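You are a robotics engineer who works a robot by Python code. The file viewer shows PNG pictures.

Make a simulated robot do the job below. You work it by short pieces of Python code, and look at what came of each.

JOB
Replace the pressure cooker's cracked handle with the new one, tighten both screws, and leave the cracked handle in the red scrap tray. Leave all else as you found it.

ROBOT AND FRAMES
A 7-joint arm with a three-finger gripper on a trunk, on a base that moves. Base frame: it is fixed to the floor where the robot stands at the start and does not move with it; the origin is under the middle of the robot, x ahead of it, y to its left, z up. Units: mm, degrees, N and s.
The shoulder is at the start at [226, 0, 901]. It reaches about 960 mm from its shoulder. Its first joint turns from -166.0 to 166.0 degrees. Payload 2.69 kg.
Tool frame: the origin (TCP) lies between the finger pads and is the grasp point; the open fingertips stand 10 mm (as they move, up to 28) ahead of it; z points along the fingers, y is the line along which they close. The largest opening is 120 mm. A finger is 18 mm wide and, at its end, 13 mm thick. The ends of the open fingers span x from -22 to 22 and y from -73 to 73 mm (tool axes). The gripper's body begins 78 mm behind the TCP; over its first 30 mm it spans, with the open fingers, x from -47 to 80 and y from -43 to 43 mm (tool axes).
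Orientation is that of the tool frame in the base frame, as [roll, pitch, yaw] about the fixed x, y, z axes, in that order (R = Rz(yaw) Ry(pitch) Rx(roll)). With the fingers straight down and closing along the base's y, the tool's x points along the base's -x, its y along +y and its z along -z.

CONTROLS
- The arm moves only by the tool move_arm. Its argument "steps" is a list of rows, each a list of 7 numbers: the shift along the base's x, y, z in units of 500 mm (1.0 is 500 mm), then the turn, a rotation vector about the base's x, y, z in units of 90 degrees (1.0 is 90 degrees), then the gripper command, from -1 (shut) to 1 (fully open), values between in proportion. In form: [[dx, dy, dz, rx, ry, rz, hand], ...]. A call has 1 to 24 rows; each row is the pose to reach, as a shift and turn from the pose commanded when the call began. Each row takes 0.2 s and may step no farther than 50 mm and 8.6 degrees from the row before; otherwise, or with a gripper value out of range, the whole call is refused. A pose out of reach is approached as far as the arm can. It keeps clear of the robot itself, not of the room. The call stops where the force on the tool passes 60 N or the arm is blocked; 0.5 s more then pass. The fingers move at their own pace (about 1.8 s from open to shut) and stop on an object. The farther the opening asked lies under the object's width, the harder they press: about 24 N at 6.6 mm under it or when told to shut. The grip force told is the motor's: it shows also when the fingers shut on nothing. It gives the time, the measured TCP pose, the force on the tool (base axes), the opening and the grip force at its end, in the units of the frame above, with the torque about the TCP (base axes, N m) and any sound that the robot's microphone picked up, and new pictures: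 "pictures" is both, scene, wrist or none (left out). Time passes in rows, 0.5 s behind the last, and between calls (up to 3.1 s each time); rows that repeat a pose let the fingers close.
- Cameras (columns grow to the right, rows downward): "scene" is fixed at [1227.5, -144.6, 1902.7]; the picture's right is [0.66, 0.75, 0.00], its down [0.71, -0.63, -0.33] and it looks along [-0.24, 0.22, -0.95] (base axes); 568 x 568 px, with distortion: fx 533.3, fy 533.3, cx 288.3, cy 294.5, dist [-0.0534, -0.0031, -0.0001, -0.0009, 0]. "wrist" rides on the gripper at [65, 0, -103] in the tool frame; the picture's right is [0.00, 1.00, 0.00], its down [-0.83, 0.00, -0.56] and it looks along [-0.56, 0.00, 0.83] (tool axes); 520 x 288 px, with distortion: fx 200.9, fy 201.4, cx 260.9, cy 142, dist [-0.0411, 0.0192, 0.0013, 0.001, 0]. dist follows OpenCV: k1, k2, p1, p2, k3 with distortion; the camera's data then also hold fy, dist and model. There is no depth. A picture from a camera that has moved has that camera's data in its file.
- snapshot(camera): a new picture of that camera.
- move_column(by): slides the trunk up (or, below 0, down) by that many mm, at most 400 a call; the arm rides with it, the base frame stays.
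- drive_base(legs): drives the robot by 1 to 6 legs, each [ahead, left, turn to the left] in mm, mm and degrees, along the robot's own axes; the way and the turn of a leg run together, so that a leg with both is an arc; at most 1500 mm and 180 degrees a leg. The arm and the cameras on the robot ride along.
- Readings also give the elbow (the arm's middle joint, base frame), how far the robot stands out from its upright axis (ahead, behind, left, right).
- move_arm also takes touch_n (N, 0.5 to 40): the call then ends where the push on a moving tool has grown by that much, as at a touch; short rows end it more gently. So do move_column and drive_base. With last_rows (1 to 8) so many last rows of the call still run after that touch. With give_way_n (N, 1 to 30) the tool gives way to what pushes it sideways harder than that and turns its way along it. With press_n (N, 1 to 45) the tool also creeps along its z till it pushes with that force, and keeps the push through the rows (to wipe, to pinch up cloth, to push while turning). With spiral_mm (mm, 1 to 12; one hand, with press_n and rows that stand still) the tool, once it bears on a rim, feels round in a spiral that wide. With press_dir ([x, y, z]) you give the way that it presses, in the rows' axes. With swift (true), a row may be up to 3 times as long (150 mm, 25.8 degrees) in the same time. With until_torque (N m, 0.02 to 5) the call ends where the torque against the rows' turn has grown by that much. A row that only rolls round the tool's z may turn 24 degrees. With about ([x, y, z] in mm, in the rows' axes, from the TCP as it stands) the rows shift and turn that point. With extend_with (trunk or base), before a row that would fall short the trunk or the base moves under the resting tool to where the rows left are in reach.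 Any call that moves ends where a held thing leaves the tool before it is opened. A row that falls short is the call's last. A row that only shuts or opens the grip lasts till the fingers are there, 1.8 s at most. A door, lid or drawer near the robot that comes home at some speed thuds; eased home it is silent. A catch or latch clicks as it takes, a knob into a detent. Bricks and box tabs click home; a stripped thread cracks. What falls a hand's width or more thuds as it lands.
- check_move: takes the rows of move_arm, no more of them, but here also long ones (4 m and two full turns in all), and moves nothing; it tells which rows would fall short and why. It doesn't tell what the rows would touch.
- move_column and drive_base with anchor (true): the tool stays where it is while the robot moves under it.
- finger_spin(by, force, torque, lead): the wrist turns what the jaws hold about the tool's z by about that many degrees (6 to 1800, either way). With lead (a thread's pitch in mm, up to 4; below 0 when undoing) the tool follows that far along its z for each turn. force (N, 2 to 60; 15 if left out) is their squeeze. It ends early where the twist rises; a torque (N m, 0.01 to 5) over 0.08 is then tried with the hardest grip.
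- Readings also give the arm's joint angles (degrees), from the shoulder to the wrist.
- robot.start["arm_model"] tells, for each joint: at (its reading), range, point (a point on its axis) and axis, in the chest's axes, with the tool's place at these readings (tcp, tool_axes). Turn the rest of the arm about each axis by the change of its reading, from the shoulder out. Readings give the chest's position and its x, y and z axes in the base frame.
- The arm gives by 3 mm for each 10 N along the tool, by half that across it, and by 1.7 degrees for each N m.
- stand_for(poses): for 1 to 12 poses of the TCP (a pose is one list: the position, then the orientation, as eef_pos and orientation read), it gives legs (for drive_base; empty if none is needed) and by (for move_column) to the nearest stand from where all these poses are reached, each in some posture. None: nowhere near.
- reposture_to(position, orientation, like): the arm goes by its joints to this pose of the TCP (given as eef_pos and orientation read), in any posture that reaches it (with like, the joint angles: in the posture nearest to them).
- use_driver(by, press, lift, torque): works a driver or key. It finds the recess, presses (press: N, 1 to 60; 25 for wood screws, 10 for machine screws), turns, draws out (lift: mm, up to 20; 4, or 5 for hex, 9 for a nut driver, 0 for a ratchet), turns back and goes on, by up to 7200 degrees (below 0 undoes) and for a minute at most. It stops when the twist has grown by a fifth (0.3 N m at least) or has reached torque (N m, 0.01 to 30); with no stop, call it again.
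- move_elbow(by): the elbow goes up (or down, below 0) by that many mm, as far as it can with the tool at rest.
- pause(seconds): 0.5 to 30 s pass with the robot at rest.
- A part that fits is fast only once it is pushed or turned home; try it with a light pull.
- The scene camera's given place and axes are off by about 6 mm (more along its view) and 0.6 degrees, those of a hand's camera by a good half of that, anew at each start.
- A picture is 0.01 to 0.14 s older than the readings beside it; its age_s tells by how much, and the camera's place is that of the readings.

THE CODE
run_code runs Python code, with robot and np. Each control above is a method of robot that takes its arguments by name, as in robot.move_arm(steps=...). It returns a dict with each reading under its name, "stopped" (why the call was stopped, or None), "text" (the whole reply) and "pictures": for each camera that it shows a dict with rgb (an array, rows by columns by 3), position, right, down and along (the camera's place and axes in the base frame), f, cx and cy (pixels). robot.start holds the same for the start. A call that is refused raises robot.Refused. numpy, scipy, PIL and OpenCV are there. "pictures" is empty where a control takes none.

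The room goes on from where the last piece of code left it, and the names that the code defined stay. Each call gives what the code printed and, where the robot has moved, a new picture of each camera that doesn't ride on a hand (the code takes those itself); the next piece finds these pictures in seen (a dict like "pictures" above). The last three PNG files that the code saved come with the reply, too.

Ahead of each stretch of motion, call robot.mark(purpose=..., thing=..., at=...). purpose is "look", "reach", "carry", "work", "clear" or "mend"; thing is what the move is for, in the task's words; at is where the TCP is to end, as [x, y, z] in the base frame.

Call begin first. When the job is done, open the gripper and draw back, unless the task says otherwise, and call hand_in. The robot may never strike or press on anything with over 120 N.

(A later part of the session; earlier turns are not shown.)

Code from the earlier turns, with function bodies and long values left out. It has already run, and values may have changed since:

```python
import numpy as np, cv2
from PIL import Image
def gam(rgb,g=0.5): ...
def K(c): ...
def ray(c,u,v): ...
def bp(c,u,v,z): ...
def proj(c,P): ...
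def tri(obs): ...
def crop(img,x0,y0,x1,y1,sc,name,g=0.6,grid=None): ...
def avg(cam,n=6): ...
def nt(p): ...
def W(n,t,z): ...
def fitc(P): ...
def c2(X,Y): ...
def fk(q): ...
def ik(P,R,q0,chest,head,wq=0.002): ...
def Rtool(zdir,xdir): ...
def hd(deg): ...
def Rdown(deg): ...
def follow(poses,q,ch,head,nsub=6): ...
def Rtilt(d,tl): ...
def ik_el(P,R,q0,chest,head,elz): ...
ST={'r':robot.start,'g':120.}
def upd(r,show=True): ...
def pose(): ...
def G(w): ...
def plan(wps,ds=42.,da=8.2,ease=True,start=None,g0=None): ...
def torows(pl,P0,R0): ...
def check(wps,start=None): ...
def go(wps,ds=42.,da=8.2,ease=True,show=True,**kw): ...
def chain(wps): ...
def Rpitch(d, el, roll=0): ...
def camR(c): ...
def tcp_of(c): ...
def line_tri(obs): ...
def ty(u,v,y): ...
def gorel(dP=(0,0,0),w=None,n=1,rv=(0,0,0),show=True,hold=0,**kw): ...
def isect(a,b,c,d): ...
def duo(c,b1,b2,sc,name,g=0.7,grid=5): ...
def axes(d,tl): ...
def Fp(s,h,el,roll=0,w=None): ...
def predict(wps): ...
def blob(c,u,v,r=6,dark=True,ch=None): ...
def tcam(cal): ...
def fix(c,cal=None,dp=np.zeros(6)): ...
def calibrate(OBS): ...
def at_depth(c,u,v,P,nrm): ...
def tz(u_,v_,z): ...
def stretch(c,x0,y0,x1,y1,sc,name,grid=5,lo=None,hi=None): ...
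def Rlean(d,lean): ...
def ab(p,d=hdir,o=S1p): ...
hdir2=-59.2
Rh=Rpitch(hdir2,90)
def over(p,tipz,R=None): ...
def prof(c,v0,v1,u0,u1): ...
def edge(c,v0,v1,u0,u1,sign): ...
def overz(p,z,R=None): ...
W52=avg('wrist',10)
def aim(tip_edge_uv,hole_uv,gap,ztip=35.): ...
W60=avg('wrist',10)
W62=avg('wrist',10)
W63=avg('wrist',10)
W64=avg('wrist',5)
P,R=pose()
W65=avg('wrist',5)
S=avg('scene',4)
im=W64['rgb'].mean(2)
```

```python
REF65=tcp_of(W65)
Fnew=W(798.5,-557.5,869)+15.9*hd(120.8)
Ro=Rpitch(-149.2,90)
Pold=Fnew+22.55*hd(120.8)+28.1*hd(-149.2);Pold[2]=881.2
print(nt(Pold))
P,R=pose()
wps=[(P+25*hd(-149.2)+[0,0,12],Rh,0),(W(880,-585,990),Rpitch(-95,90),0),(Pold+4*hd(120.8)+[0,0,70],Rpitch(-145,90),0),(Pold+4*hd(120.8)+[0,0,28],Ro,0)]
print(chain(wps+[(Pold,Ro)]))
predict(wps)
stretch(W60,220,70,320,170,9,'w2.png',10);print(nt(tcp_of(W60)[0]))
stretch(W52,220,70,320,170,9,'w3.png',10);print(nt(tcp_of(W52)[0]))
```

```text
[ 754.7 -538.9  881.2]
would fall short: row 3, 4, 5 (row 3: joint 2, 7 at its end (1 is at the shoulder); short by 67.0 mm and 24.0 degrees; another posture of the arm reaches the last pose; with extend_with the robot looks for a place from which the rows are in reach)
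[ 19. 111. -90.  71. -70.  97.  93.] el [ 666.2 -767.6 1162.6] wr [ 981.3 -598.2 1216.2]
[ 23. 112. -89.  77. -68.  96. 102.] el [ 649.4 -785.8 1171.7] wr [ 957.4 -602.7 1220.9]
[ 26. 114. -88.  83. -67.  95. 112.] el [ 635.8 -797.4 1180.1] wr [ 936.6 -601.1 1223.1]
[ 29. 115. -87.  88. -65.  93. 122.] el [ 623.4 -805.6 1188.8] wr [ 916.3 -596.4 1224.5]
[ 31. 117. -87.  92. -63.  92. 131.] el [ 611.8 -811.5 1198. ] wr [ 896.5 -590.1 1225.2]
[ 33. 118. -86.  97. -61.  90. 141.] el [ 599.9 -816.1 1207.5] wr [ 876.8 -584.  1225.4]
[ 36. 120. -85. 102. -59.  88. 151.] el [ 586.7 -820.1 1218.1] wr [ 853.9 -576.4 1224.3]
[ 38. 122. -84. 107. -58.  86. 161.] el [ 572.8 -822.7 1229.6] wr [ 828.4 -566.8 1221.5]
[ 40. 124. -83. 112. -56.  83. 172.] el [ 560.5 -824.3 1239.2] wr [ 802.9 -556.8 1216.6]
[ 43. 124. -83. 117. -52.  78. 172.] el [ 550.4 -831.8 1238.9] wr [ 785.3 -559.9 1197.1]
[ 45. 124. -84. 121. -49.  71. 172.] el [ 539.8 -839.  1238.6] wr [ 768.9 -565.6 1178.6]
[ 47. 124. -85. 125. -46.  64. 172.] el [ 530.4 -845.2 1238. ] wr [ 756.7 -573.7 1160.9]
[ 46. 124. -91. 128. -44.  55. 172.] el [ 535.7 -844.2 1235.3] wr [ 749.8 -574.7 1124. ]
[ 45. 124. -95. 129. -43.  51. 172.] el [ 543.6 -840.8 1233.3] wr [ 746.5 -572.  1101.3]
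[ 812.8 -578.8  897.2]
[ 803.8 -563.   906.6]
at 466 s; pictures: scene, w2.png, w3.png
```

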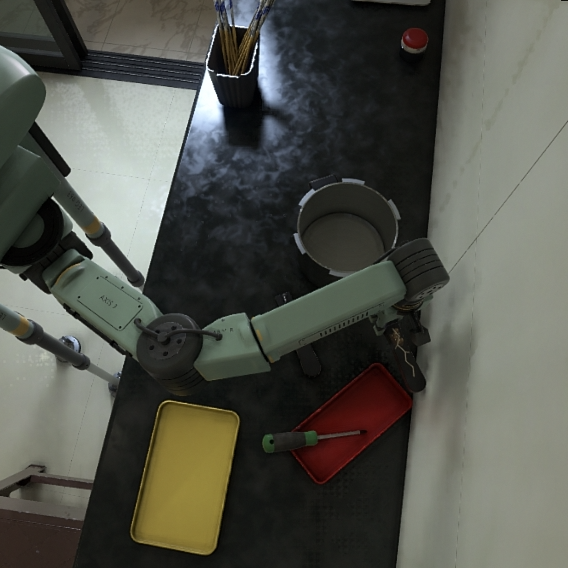

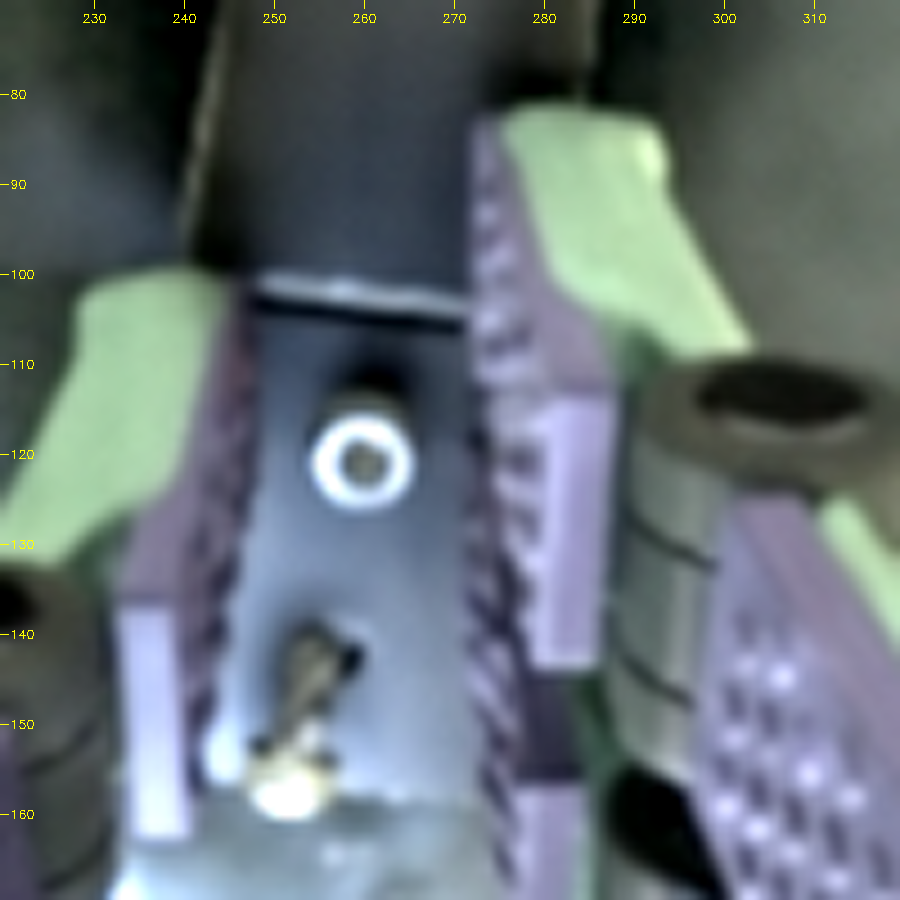

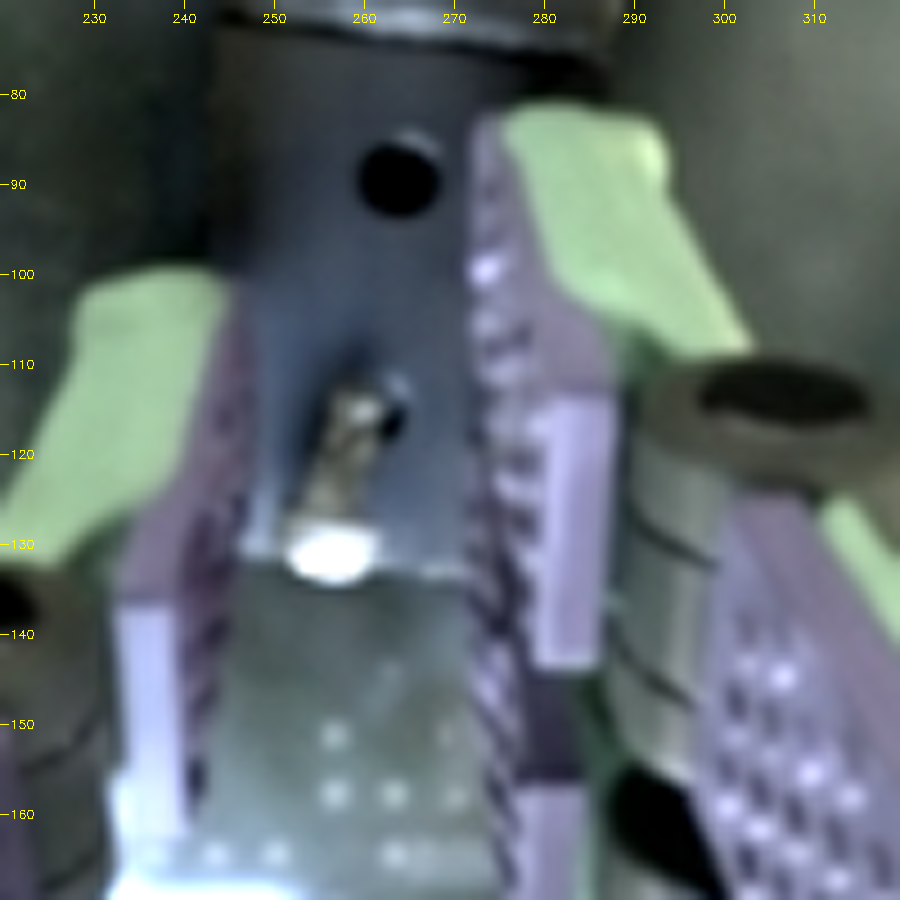

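```python
for uv in [(300,204),(296,244),(352,179),(396,208),(294,236),(302,254),(307,193),(299,207)]:
    p=nt(bp(S,*uv,978));print(uv,p,np.round(np.hypot(p[0]-903,p[1]+430),1),np.round(np.degrees(np.arctan2(p[1]+430,p[0]-903))))
ims=[]
for k in range(46,61):
    c=globals()['W%d'%k];im=stretch(c,240,95,280,140,6,'tmp.png',None).copy()
    cv2.putText(im,str(k),(2,14),0,0.5,(255,255,0),1);ims.append(im)
Image.fromarray(np.vstack([np.hstack(ims[i*5:i*5+5]) for i in range(3)])).save('m.png')
Ro=Rpitch(120.8,90)
Pold=Fnew+(35.1+6.0)*hd(120.8)+9*hd(-149.2);Pold[2]=881.2
print(nt(Pold))
P,R=pose()
wps=[(P+25*hd(-149.2)+[0,0,14],Rh,0),(W(900,-620,1030),Rpitch(-45,90),0),(W(810,-600,1050),Rpitch(20,90),0),(W(765,-540,1040),Rpitch(90,90),0),(Pold+5*hd(120.8)+[0,0,85],Rpitch(119,90),0),(Pold+5*hd(120.8)+[0,0,28],Ro,0)]
print(chain(wps+[(Pold,Ro)]))
predict(wps)
```

```text
(300, 204) [ 803.1 -381.3  978. ] 111.1 154.0
(296, 244) [ 808.9 -467.   978. ] 101.1 -159.0
(352, 179) [ 896.5 -308.8  978. ] 121.4 93.0
(396, 208) [ 989.3 -358.9  978. ] 111.8 39.0
(294, 236) [ 802.5 -451.1  978. ] 102.7 -168.0
(302, 254) [ 823.3 -485.5  978. ] 97.1 -145.0
(307, 193) [ 812.9 -354.9  978. ] 117.3 140.0
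(299, 207) [ 802.2 -388.1  978. ] 109.2 157.0
[ 761.6 -513.1  881.2]
every row is in reach
[ 19. 111. -90.  71. -70.  97.  93.] el [ 665.8 -767.8 1163.2] wr [ 980.6 -598.  1217.2]
[ 25. 113. -87.  78. -68.  98.  90.] el [ 641.5 -792.6 1176.9] wr [ 948.1 -610.7 1238.2]
[ 30. 115. -83.  85. -66.  99.  87.] el [ 616.8 -812.8 1188.8] wr [ 914.  -618.9 1258.9]
[ 34. 115. -79.  89. -65. 100.  81.] el [ 602.8 -824.5 1191.9] wr [ 890.7 -619.1 1268.1]
[ 35. 115. -77.  92. -65. 101.  75.] el [ 595.3 -831.9 1191. ] wr [ 875.3 -617.9 1272.5]
[ 37. 114. -75.  95. -64. 102.  69.] el [ 589.5 -838.1 1189. ] wr [ 861.8 -616.6 1276.2]
[ 38. 113. -73.  97. -64. 103.  63.] el [ 585.3 -843.3 1186. ] wr [ 850.  -615.2 1279.3]
[ 39. 112. -71.  99. -64. 104.  56.] el [ 582.5 -847.6 1182.3] wr [ 839.6 -613.3 1281.7]
[ 39. 112. -70. 100. -64. 105.  50.] el [ 581.2 -851.  1178.1] wr [ 830.3 -610.8 1283.5]
[ 39. 111. -68. 102. -64. 106.  44.] el [ 581.2 -853.5 1173.4] wr [ 822.  -607.6 1284.7]
[ 39. 110. -67. 103. -64. 107.  38.] el [ 582.4 -855.  1168.5] wr [ 814.4 -603.2 1285.3]
[ 39. 109. -65. 105. -65. 107.  32.] el [ 584.9 -855.6 1163.5] wr [ 807.3 -597.7 1285.4]
[ 38. 108. -64. 106. -65. 108.  26.] el [ 588.2 -855.5 1158.3] wr [ 800.7 -591.7 1285.2]
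[ 37. 107. -63. 107. -65. 109.  20.] el [ 592.3 -854.7 1153.1] wr [ 794.6 -585.2 1284.8]
[ 37. 106. -62. 108. -65. 110.  14.] el [ 597.1 -853.2 1147.7] wr [ 788.9 -578.5 1284.1]
[ 36. 105. -61. 109. -65. 111.   8.] el [ 602.4 -851.1 1142.3] wr [ 783.7 -571.6 1283.1]
[ 35. 104. -61. 110. -65. 111.   2.] el [ 608.1 -848.4 1136.8] wr [ 778.9 -564.5 1281.9]
[ 33. 103. -60. 111. -66. 112.  -4.] el [ 614.2 -845.2 1131.1] wr [ 774.5 -557.3 1280.4]
[ 32. 102. -59. 112. -66. 113. -10.] el [ 620.5 -841.5 1125.3] wr [ 770.3 -550.1 1278.5]
[ 31. 101. -59. 113. -66. 114. -16.] el [ 626.9 -837.4 1119.4] wr [ 766.5 -542.9 1276.4]
[ 30. 100. -58. 114. -67. 114. -22.] el [ 633.9 -832.8 1112.1] wr [ 763.1 -534.9 1271.5]
[ 28.  97. -59. 115. -69. 114. -28.] el [ 642.3 -827.7 1099.1] wr [ 760.8 -523.8 1255.4]
[ 27.  95. -61. 118. -71. 113. -34.] el [ 649.6 -823.8 1081. ] wr [ 759.5 -513.6 1231.2]
[ 27.  92. -63. 120. -75. 112. -41.] el [ 652.7 -823.5 1059.6] wr [ 759.  -508.9 1203.1]
[ 28.  88. -68. 123. -79. 110. -43.] el [ 649.3 -828.7 1034.3] wr [ 759.  -508.9 1162.9]
[ 28.  86. -70. 124. -82. 109. -44.] el [ 647.2 -830.8 1023.3] wr [ 759.  -508.9 1144.6]
at 466 s; pictures: scene, tmp.png, m.png
```

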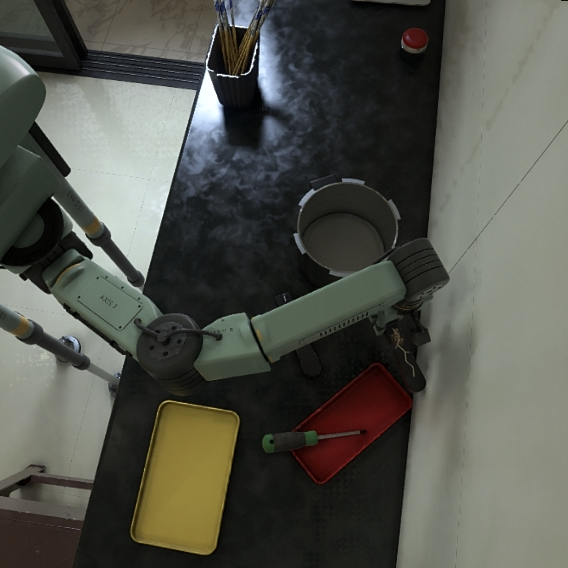

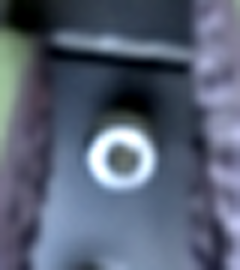

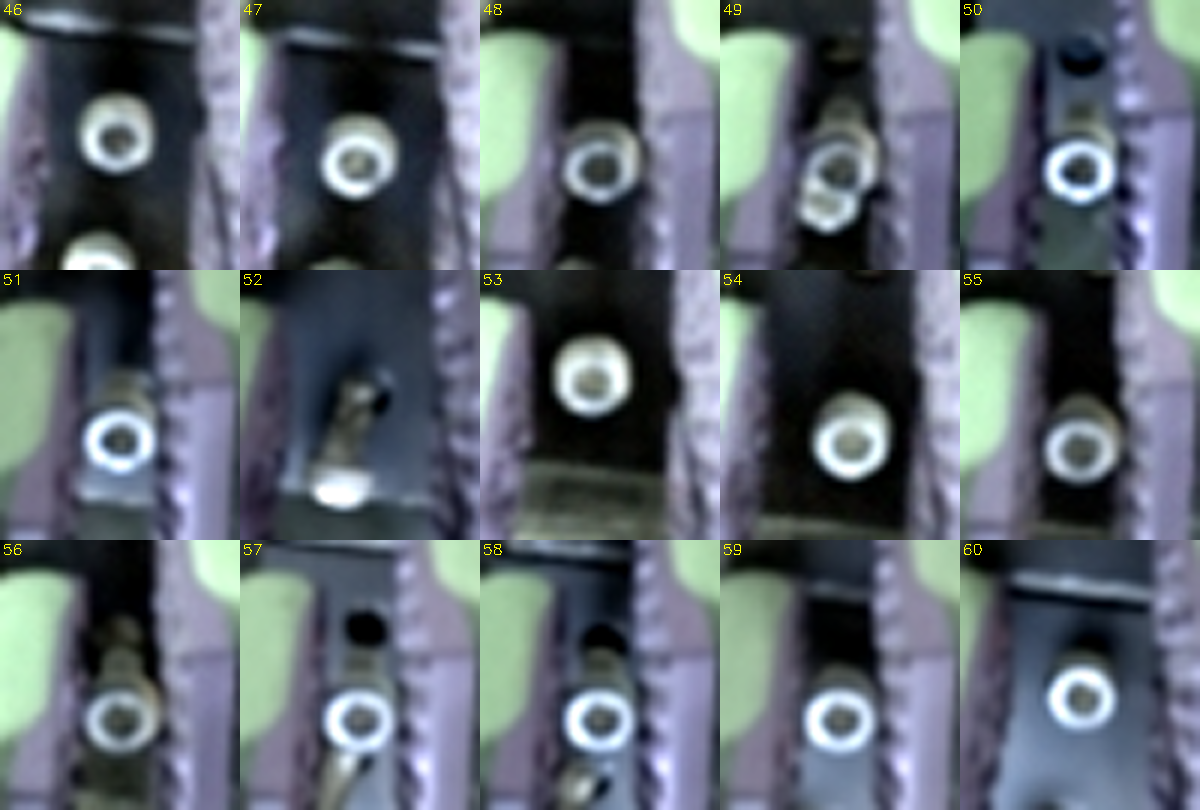

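```python
robot.mark(purpose="carry",thing="cracked handle",at=list(map(float,Pold)))
ST['g']=0
wps[-1]=(Pold+5*hd(120.8)+[0,0,26],Ro,0)
r=go(wps)
W66=avg('wrist',5)
print(nt(tcp_of(W66)[0]))
crop(W66,0,0,520,288,2,'w.png',0.7,20)
stretch(W66,210,90,310,220,8,'w2.png',10)
```

```text
t 472.4 stop None P [ 758.7 -509.   907.5] z [-0.002  0.007 -1.   ] x [-0.52   0.854  0.007] F [ 0.3  0.7 -1.1] M [-0.07 -0.06 -0.02] w 31.9 23.8 q [32.2, 97.5, -76.6, 123.8, -75.9, 96.4, -47.3] el [ 624.5 -843.  1088.6]
   extra {"joints allow a turn about the tool's z of": [230.0, -120.0]}
[ 758.3 -509.5  906.7]
at 472 s; pictures: scene, w.png, w2.png
```

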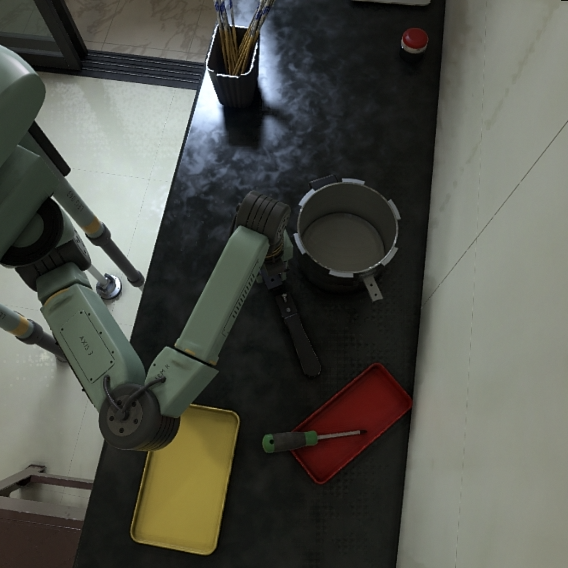

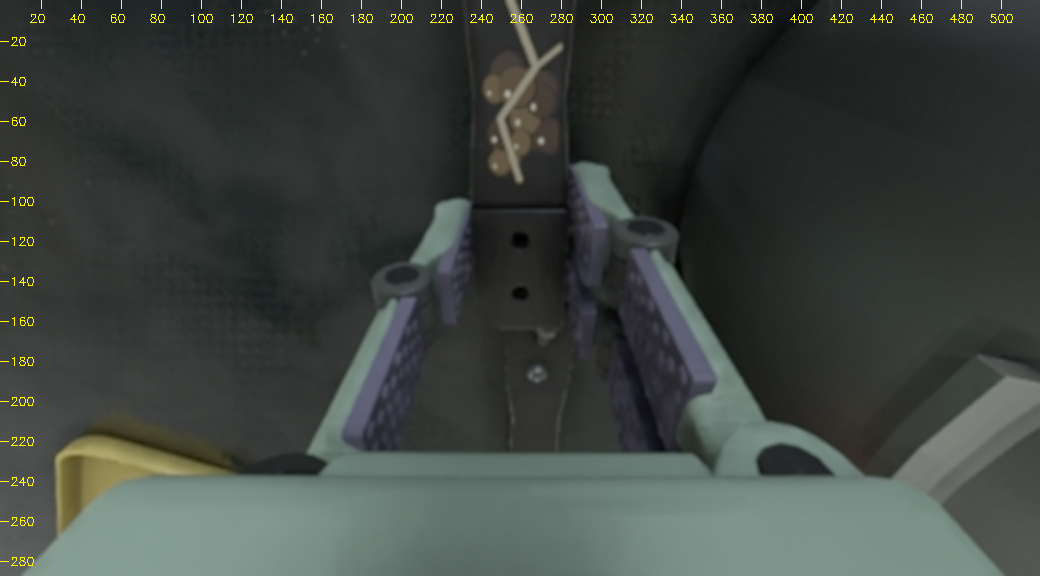

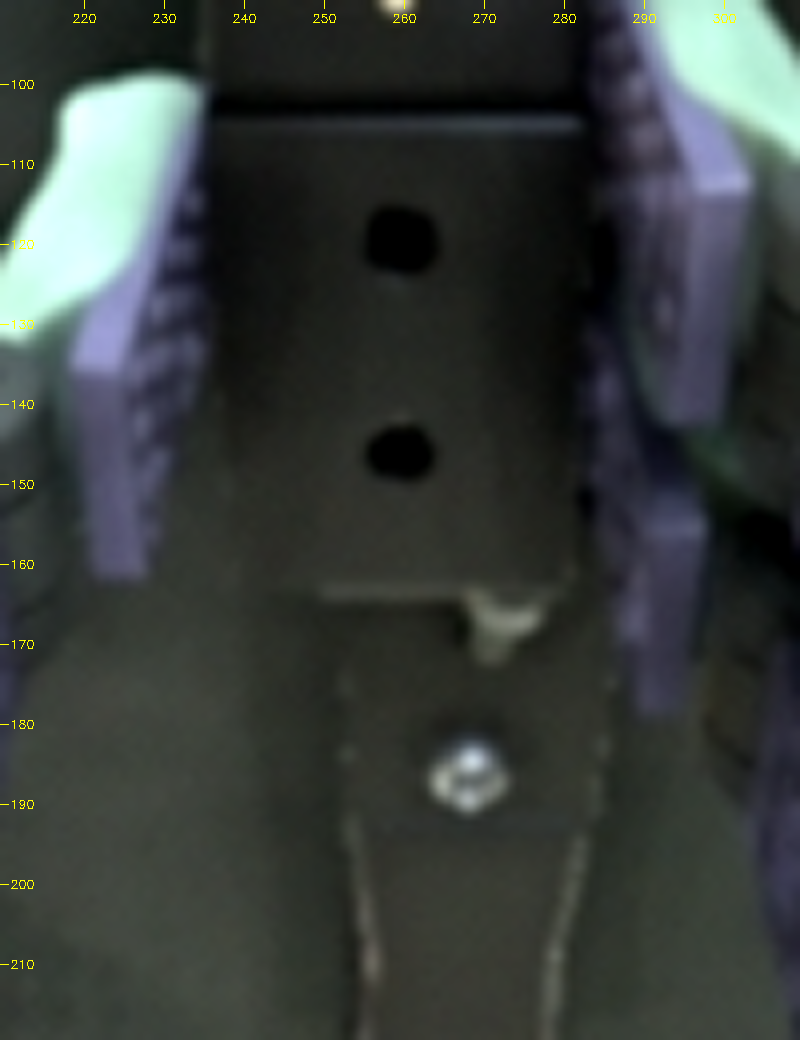

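```python
Pc=tcp_of(W66)[0];zt=Pc[2]-869
print('B',tz(268,186.6,zt-3.5),'A head',tz(272,165.5,zt-7),'seam',tz(268,192.5,zt))
for v in (175,190,200,210,218):
    pass
print([tz(253,183,zt),tz(285,183,zt),tz(256,210,zt-2),tz(278.7,210,zt-2)])
c=fix(W66);print(nt(bp(c,268,186.6,872.5)))
stretch(W66,235,150,300,230,12,'w2.png',5,lo=15,hi=70)
```

```text
B [-82.4   8.   34.2] A head [-52.6  10.8  30.7] seam [-94.5   8.4  37.7]
[array([-81. ,  -6.8,  37.7]), array([-80.9,  24.9,  37.7]), array([-119.9,   -4.2,   35.7]), array([-119.8,   20.6,   35.7])]
[ 807.3 -575.   872.5]
at 472 s; pictures: w2.png
```

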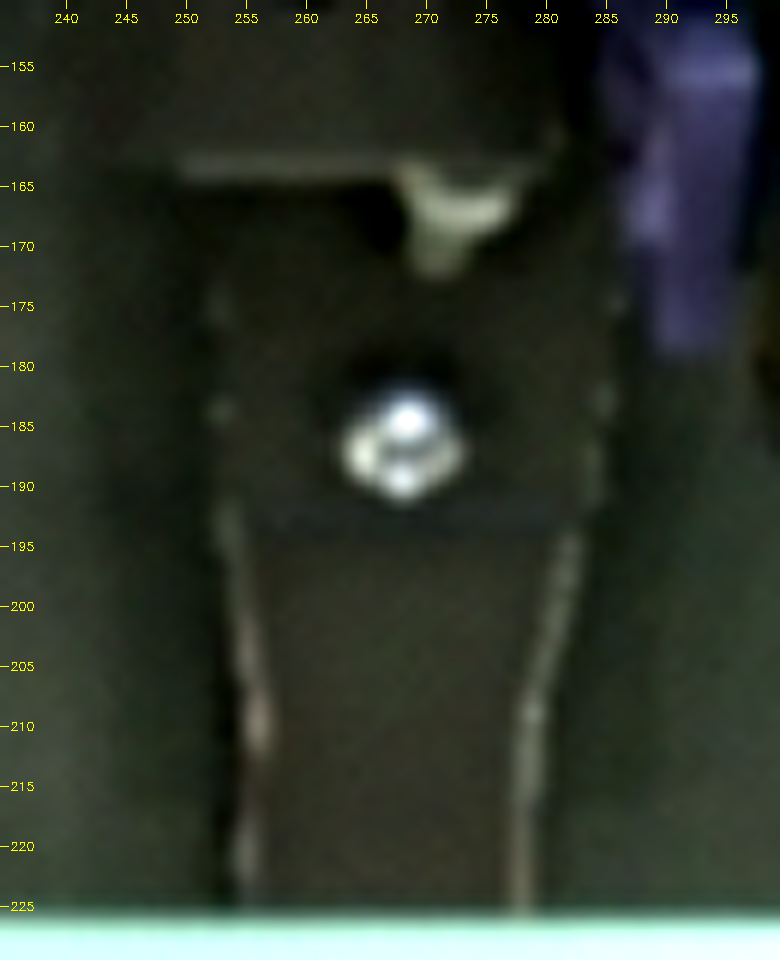

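```python
P,R=pose()
r=gorel(-2.5*hd(120.8)+np.array([0,0,-22]),n=3,touch_n=5)
W67=avg('wrist',8)
Pc=tcp_of(W67)[0];print(nt(Pc))
stretch(W67,235,140,300,220,12,'w2.png',5,lo=15,hi=80)
```

```text
t 473.6 stop None P [ 760.  -510.6  887.2] z [-0.001  0.005 -1.   ] x [-0.515  0.857  0.005] F [ 0.3  0.4 -0.8] M [-0.06 -0.04  0.  ] w 31.9 24.3 q [32.5, 96.2, -79.1, 124.6, -78.5, 95.0, -47.2] el [ 628.9 -847.8 1083.3]
   extra {"joints allow a turn about the tool's z of": [220.0, -120.0]}
[ 760.6 -511.2  885.5]
at 474 s; pictures: scene, w2.png
```

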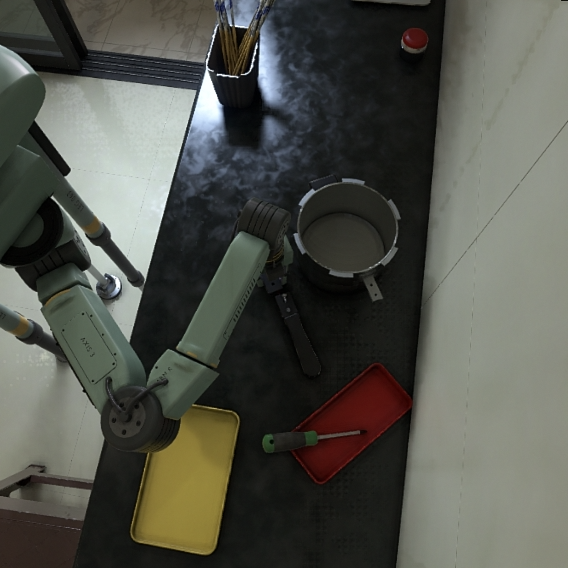

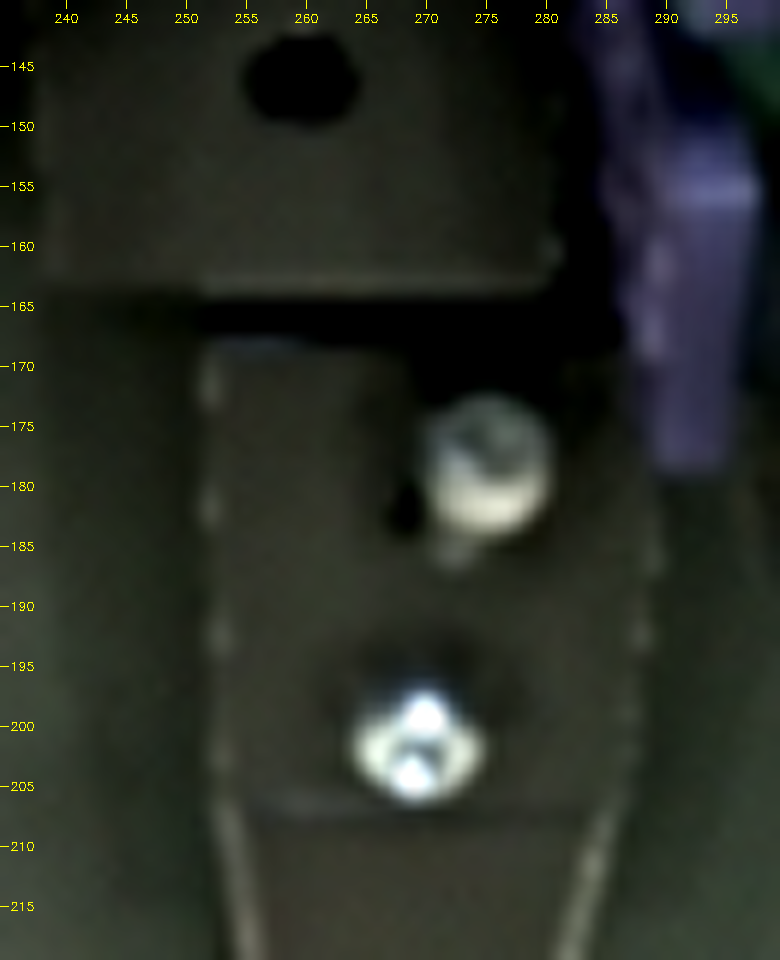

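```python
print('old edge',tz(262,164.1,12.2))
for zt in (15,16,17,18,19):
    print(zt,'edge',tz(256,167.5,zt),tz(284,168.5,zt),'hole',tz(269.8,181.7,zt),'seam',tz(269,207,zt),'sides',tz(251.7,172,zt),tz(289.5,180,zt),tz(252.6,203,zt),tz(286.6,203,zt),'A',tz(275.2,178.3,zt-4.7),'B',tz(269.3,202,zt-3.5))
im=W67['rgb'].mean(2)
for u in (254,258,262,266,283): print(u,np.round(im[160:172,u-1:u+2].mean(1)))
```

```text
old edge [-35.6   1.9  12.2]
15 edge [-41.4  -2.8  15. ] [-42.4  19.3  15. ] hole [-56.8   8.4  15. ] seam [-88.9   8.6  15. ] sides [-46.2  -6.3  15. ] [-54.8  24.6  15. ] [-83.5  -6.4  15. ] [-83.4  24.3  15. ] A [-48.5  12.3  10.3] B [-77.8   8.4  11.5]
16 edge [-42.3  -2.9  16. ] [-43.3  19.4  16. ] hole [-57.8   8.5  16. ] seam [-90.2   8.6  16. ] sides [-47.1  -6.4  16. ] [-55.8  24.8  16. ] [-84.7  -6.5  16. ] [-84.6  24.5  16. ] A [-49.4  12.4  11.3] B [-79.    8.5  12.5]
17 edge [-43.2  -2.9  17. ] [-44.1  19.6  17. ] hole [-58.8   8.6  17. ] seam [-91.4   8.7  17. ] sides [-48.   -6.5  17. ] [-56.8  25.   17. ] [-85.9  -6.5  17. ] [-85.8  24.7  17. ] A [-50.4  12.5  12.3] B [-80.2   8.6  13.5]
18 edge [-44.   -2.9  18. ] [-45.   19.7  18. ] hole [-59.8   8.6  18. ] seam [-92.7   8.7  18. ] sides [-48.9  -6.5  18. ] [-57.7  25.2  18. ] [-87.1  -6.6  18. ] [-87.   24.9  18. ] A [-51.3  12.6  13.3] B [-81.4   8.6  14.5]
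19 edge [-44.9  -3.   19. ] [-45.9  19.9  19. ] hole [-60.8   8.7  19. ] seam [-94.    8.8  19. ] sides [-49.8  -6.6  19. ] [-58.7  25.4  19. ] [-88.3  -6.7  19. ] [-88.2  25.1  19. ] A [-52.3  12.7  14.3] B [-82.6   8.7  15.5]
254 [26. 27. 28. 29. 24. 10.  3. 13. 23. 25. 24. 25.]
258 [27. 27. 28. 30. 24.  9.  2. 11. 22. 24. 23. 24.]
262 [27. 27. 28. 30. 24.  9.  1.  4. 15. 22. 24. 24.]
266 [26. 25. 28. 29. 23.  9.  1.  2. 10. 18. 20. 20.]
283 [ 5.  4.  3.  2.  2.  2.  2.  3.  8. 14. 16. 16.]
at 474 s; pictures: none, as the robot has not moved
```

```python
r=gorel(-1.0*hd(120.8)+np.array([0,0,-3]),n=1,show=False)
r=gorel(np.array([0,0,-5.]),n=4,touch_n=2.0)
W68=avg('wrist',8)
Pc=tcp_of(W68)[0];print(nt(Pc))
stretch(W68,235,140,300,220,12,'w2.png',5,lo=10,hi=70)
im=W68['rgb'].mean(2)
for u in (254,258,262,266,283): print(u,np.round(im[160:174,u-1:u+2].mean(1)))
```

```text
t 475.2 stop stopped in row 3: the force on the tool changed by as much as was asked; the commanded pose now lies on the row's line, as far along as the tool got P [ 759.9 -512.2  881.5] z [-0.004  0.01  -1.   ] x [-0.515  0.857  0.01 ] F [-0.9  0.9 -0.9] M [-0.06 -0.06  0.02] w 31.9 24.0 q [32.9, 95.8, -79.6, 124.7, -78.9, 94.7, -47.6] el [ 626.3 -852.4 1078.6]
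   extra {"joints allow a turn about the tool's z of": [220.0, -120.0], 'stopped in row 3': "the force on the tool changed by as much as was asked; the commanded pose now lies on the row's line, as far along as the tool got"}
[ 761.2 -511.9  882. ]
254 [25. 26. 25. 20.  9.  2.  2.  2.  2.  9. 21. 25. 25. 24.]
258 [26. 26. 25. 20.  8.  1.  1.  1.  2.  9. 22. 25. 25. 25.]
262 [26. 26. 25. 20.  8.  1.  2.  2.  2. 11. 23. 26. 25. 26.]
266 [25. 25. 24. 19.  7.  1.  1.  2.  2. 13. 26. 25. 22. 22.]
283 [ 3.  5.  4.  2.  2.  2.  2.  1.  1.  5. 13. 15. 14. 15.]
at 475 s; pictures: scene, w2.png
```

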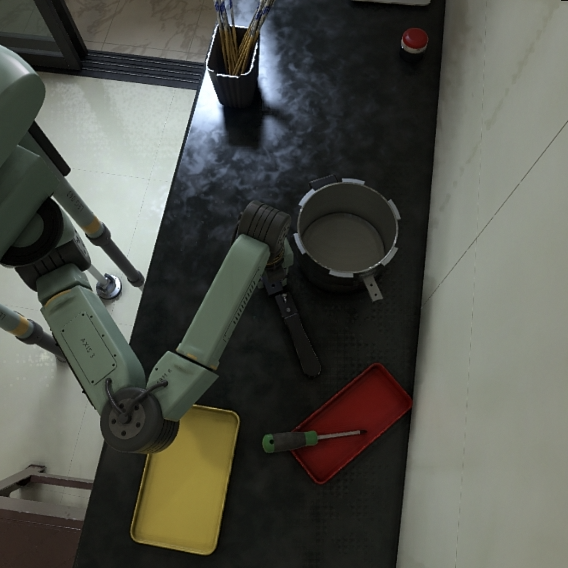

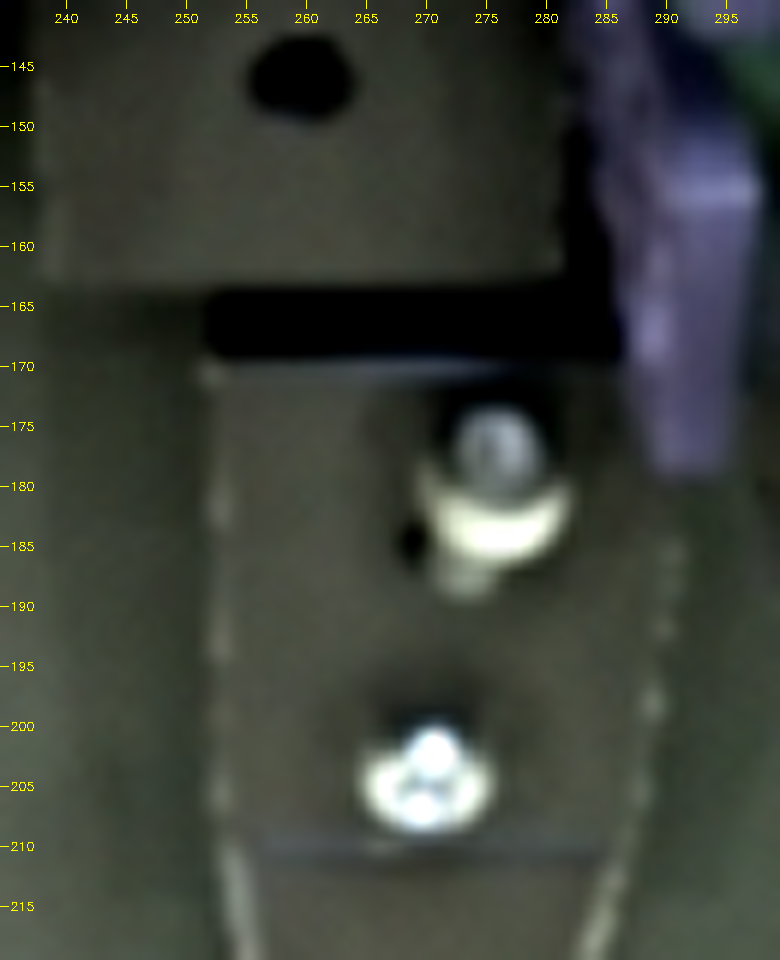

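```python
print('old edge',tz(262,163.6,12.2),'old sides',tz(238.3,160,12.2),tz(280.9,160,12.2))
for zt in (11.5,12.2,13,14):
    print(zt,'edge',tz(256,169.35,zt),tz(283,169.3,zt),'hole',tz(269.8,184.5,zt),'seam',tz(269,210.3,zt),'sides',tz(252.4,181,zt),tz(290.6,186,zt),tz(252.7,205,zt),tz(288,205,zt),'A',tz(275.8,179.8,zt-4.7),'B',tz(270.2,205,zt-3.5))
print(robot.pause(seconds=0.5)['ft_force'])
```

```text
old edge [-35.2   1.9  12.2] old sides [-31.7 -15.9  12.2] [-31.6  16.   12.2]
11.5 edge [-40.3  -2.7  11.5] [-40.2  18.   11.5] hole [-56.5   8.3  11.5] seam [-89.1   8.4  11.5] sides [-52.6  -5.8  11.5] [-58.2  25.4  11.5] [-81.9  -6.2  11.5] [-81.8  25.1  11.5] A [-46.7  12.5   6.8] B [-77.5   9.1   8. ]
12.2 edge [-40.9  -2.8  12.2] [-40.8  18.1  12.2] hole [-57.2   8.4  12.2] seam [-90.    8.5  12.2] sides [-53.3  -5.8  12.2] [-58.9  25.6  12.2] [-82.8  -6.2  12.2] [-82.7  25.3  12.2] A [-47.4  12.6   7.5] B [-78.4   9.1   8.7]
13 edge [-41.6  -2.8  13. ] [-41.5  18.3  13. ] hole [-58.    8.4  13. ] seam [-91.1   8.5  13. ] sides [-54.1  -5.9  13. ] [-59.7  25.7  13. ] [-83.8  -6.3  13. ] [-83.6  25.4  13. ] A [-48.1  12.6   8.3] B [-79.4   9.2   9.5]
14 edge [-42.5  -2.8  14. ] [-42.4  18.4  14. ] hole [-59.    8.5  14. ] seam [-92.4   8.6  14. ] sides [-55.1  -5.9  14. ] [-60.7  25.9  14. ] [-85.   -6.3  14. ] [-84.9  25.6  14. ] A [-49.1  12.7   9.3] B [-80.6   9.3  10.5]
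[-0.1, 0.2, -0.9]
at 476 s; pictures: scene
```

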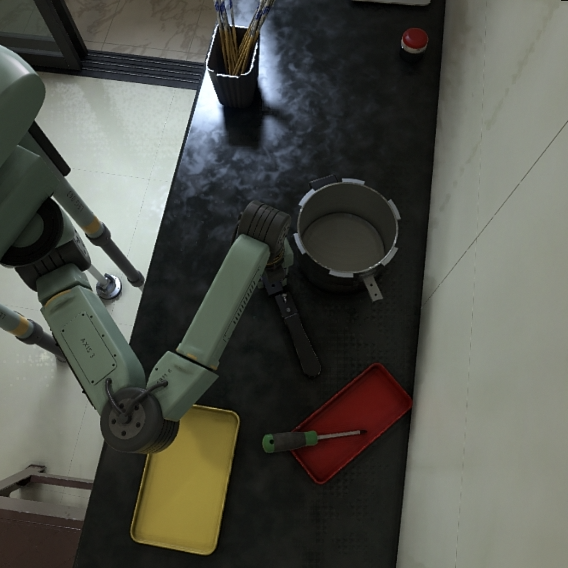

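```python
r=gorel(0.6*hd(120.8)+np.array([0,0,-1.2]),n=1)
W69=avg('wrist',6)
im=W69['rgb'].mean(2)
for u in (254,258,262,266): print(u,np.round(im[160:174,u-1:u+2].mean(1)))
stretch(W69,235,140,300,220,12,'w2.png',5,lo=10,hi=70)
print(nt(tcp_of(W69)[0]))
```

```text
t 476.4 stop None P [ 760.7 -511.   882.7] z [-0.004  0.007 -1.   ] x [-0.515  0.857  0.009] F [ 1.  -0.3  0.3] M [0.16 0.12 0.05] w 31.9 23.8 q [32.6, 95.9, -79.6, 124.6, -78.9, 94.8, -47.5] el [ 627.7 -846.5 1081.6]
   extra {"joints allow a turn about the tool's z of": [220.0, -120.0]}
254 [25. 25. 25. 19.  8.  2.  1.  2.  1.  2. 11. 24. 27. 26.]
258 [26. 26. 25. 20.  8.  1.  1.  1.  1.  2. 10. 23. 26. 26.]
262 [25. 26. 25. 19.  8.  1.  0.  2.  2.  2. 11. 23. 25. 25.]
266 [24. 25. 24. 19.  8.  1.  0.  1.  1.  1. 10. 21. 23. 21.]
[ 760.3 -511.3  882. ]
at 476 s; pictures: scene, w2.png
```

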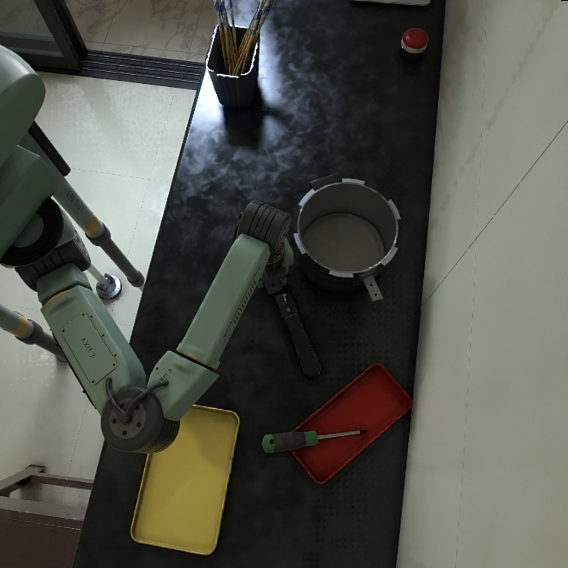

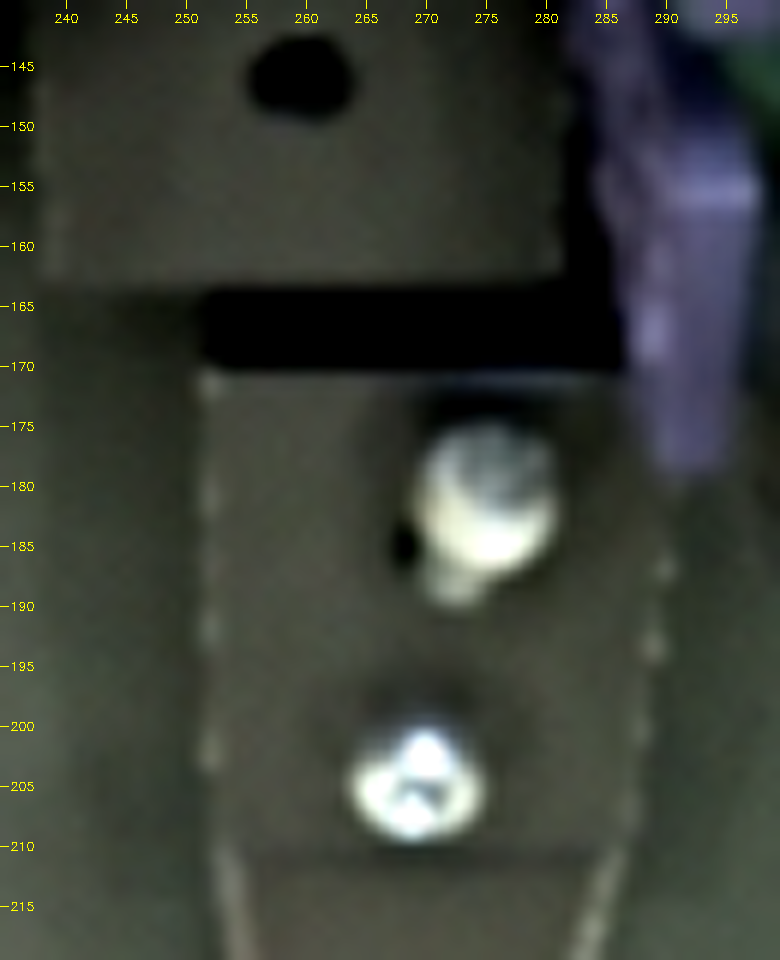

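```python
Pc,Rc_=tcp_of(W69)
hA=tz(275.2,181.0,7.9);tA=tz(272.2,188.0,10.2);print(hA,tA)
pA=Pc+Rc_@hA;print('A',nt(pA));OLDSET=(Pc.copy(),Rc_.copy())
SLOT=Pc+Rc_@np.array([-38.6,4.5,12.5]);print('slot',nt(SLOT))
OH_in=Pc+Rc_@np.array([-19.2,0,12.5]);OH_out=Pc+Rc_@np.array([2.0,0,12.5]);print(nt(OH_in),nt(OH_out))
Ra=Rpitch(114,90)
PA=overz(pA,897.8,Ra)
robot.mark(purpose="clear",thing="cracked handle",at=list(map(float,Pc+[0,0,30])))
ST['g']=34
r=gorel(w=40,n=1,hold=1,show=False)
robot.mark(purpose="mend",thing="toppled screw",at=list(map(float,PA)))
P,R=pose()
r=go([(P+[0,0,24],R,39),(P*0.5+PA*0.5+[0,0,24],Rpitch(117,90),24),(PA+[0,0,12],Ra,18)],ds=16)
W70=avg('wrist',6);print(nt(tcp_of(W70)[0]))
stretch(W70,225,60,305,160,10,'w2.png',5)
```

```text
[-49.   12.2   7.9] [-59.2  10.3  10.2]
A [ 796.  -546.9  873.6]
slot [ 784.  -541.9  869.1]
[ 770.1 -527.6  869.3] [ 759.2 -509.5  869.5]
t 479.1 stop None P [ 797.4 -540.7  910.9] z [ 0.003 -0.002 -1.   ] x [-0.408  0.913 -0.003] F [-0.1  0.1  0.2] M [-0.03  0.03  0.  ] w 18.1 0.1 q [34.2, 98.2, -77.7, 117.7, -77.2, 97.0, -48.4] el [ 615.4 -852.7 1096.9]
   extra {"joints allow a turn about the tool's z of": [230.0, -120.0]}
[ 795.9 -541.3  910.3]
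at 479 s; pictures: scene, w2.png
```

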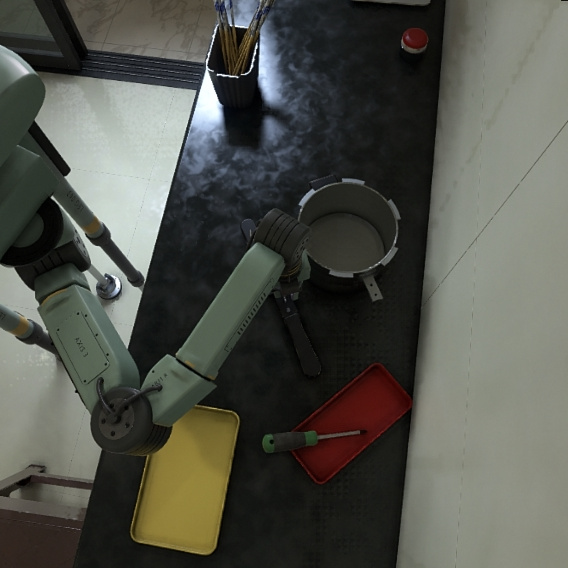

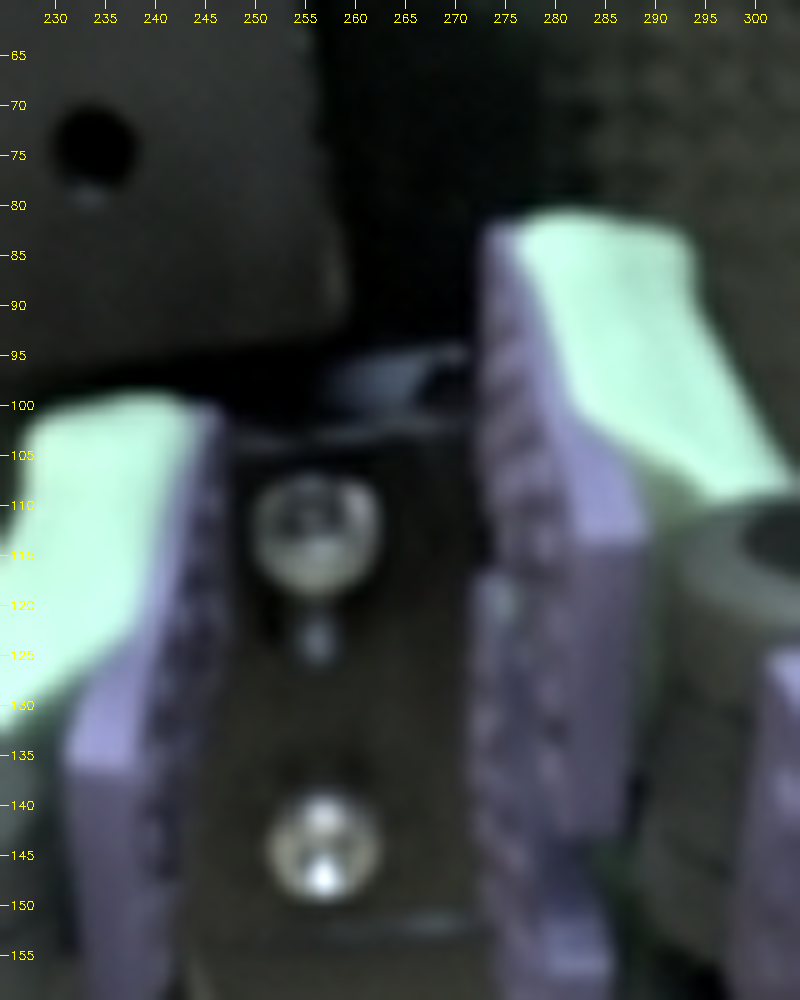

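```python
Pc,Rc_=tcp_of(W70)
hA=tz(256.1,113.0,Pc[2]-873.7);print(hA)
d=Rc_@np.array([hA[0]+6.3,hA[1],0]);d[2]=0
r=gorel(d+[0,0,-6],n=1,show=False)
r=gorel([0,0,-8.5],n=4,touch_n=2.0)
W71=avg('wrist',6);print(nt(tcp_of(W71)[0]))
stretch(W71,225,80,305,170,10,'w2.png',5)
```

```text
[-4.7 -2.8 36.6]
t 481.1 stop stopped in row 4: the force on the tool changed by as much as was asked; the commanded pose now lies on the row's line, as far along as the tool got P [ 790.9 -541.6  899.2] z [ 0.003 -0.002 -1.   ] x [-0.41   0.912 -0.003] F [-0.3  0.4  0.5] M [-0.02  0.01  0.  ] w 18.1 0.1 q [34.7, 97.4, -78.9, 119.0, -78.3, 96.1, -47.8] el [ 615.1 -854.  1086.2]
   extra {"joints allow a turn about the tool's z of": [230.0, -120.0], 'stopped in row 4': "the force on the tool changed by as much as was asked; the commanded pose now lies on the row's line, as far along as the tool got"}
[ 793.4 -542.4  897.2]
at 481 s; pictures: scene, w2.png
```

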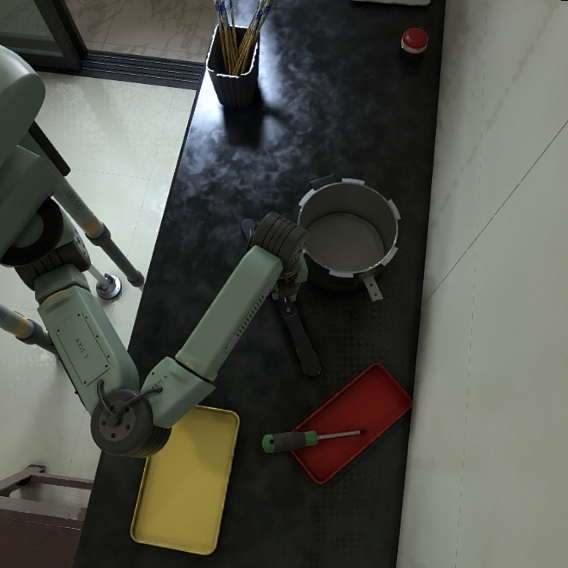

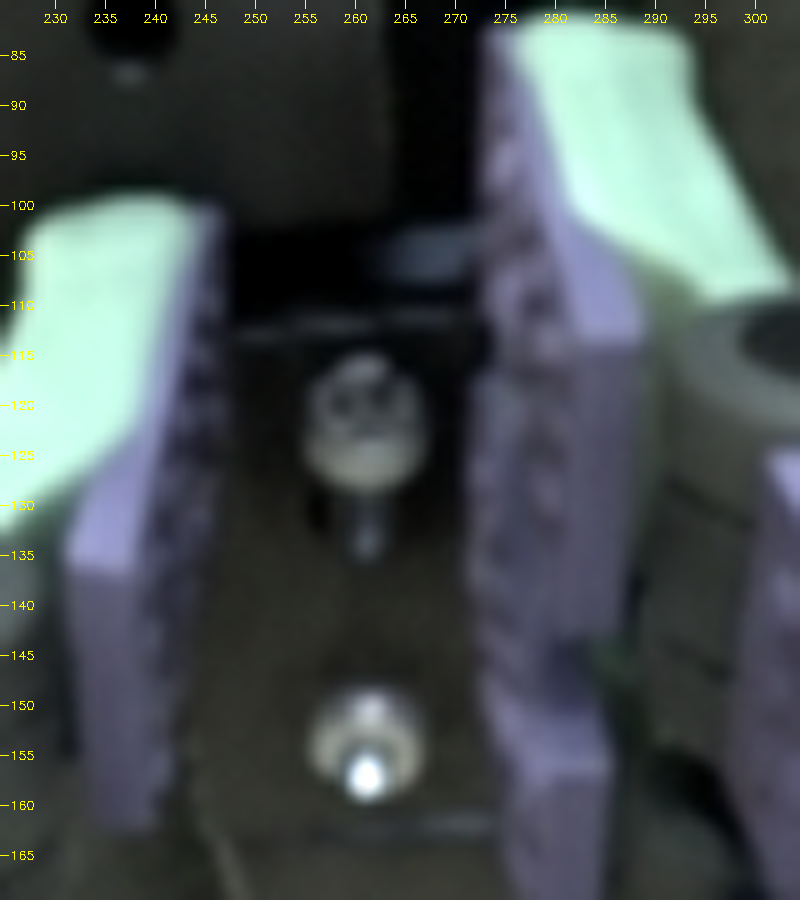

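```python
Pc,Rc_=tcp_of(W71)
hA=tz(261,121.8,23.7);print(hA)
d=Rc_@np.array([hA[0]+6.0,hA[1],0]);d[2]=0.6
r=gorel(d,n=1,show=False)
r=gorel(w=4,n=2,hold=1)
W72=avg('wrist',6);print(nt(tcp_of(W72)[0]))
stretch(W72,225,80,305,170,10,'w2.png',5)
```

```text
[-5.6  1.  23.7]
t 482.9 stop None P [ 792.6 -541.   898.7] z [ 0.003 -0.002 -1.   ] x [-0.41   0.912 -0.003] F [-0.2 -0.2  0.3] M [-0.02  0.03 -0.04] w 8.9 15.7 q [34.6, 97.4, -78.9, 118.9, -78.4, 96.1, -47.9] el [ 618.3 -853.8 1090.8]
   extra {'mean force': [-0.02, -0.18, 0.2], "joints allow a turn about the tool's z of": [230.0, -120.0]}
[ 793.1 -542.1  896.9]
at 483 s; pictures: scene, w2.png
```

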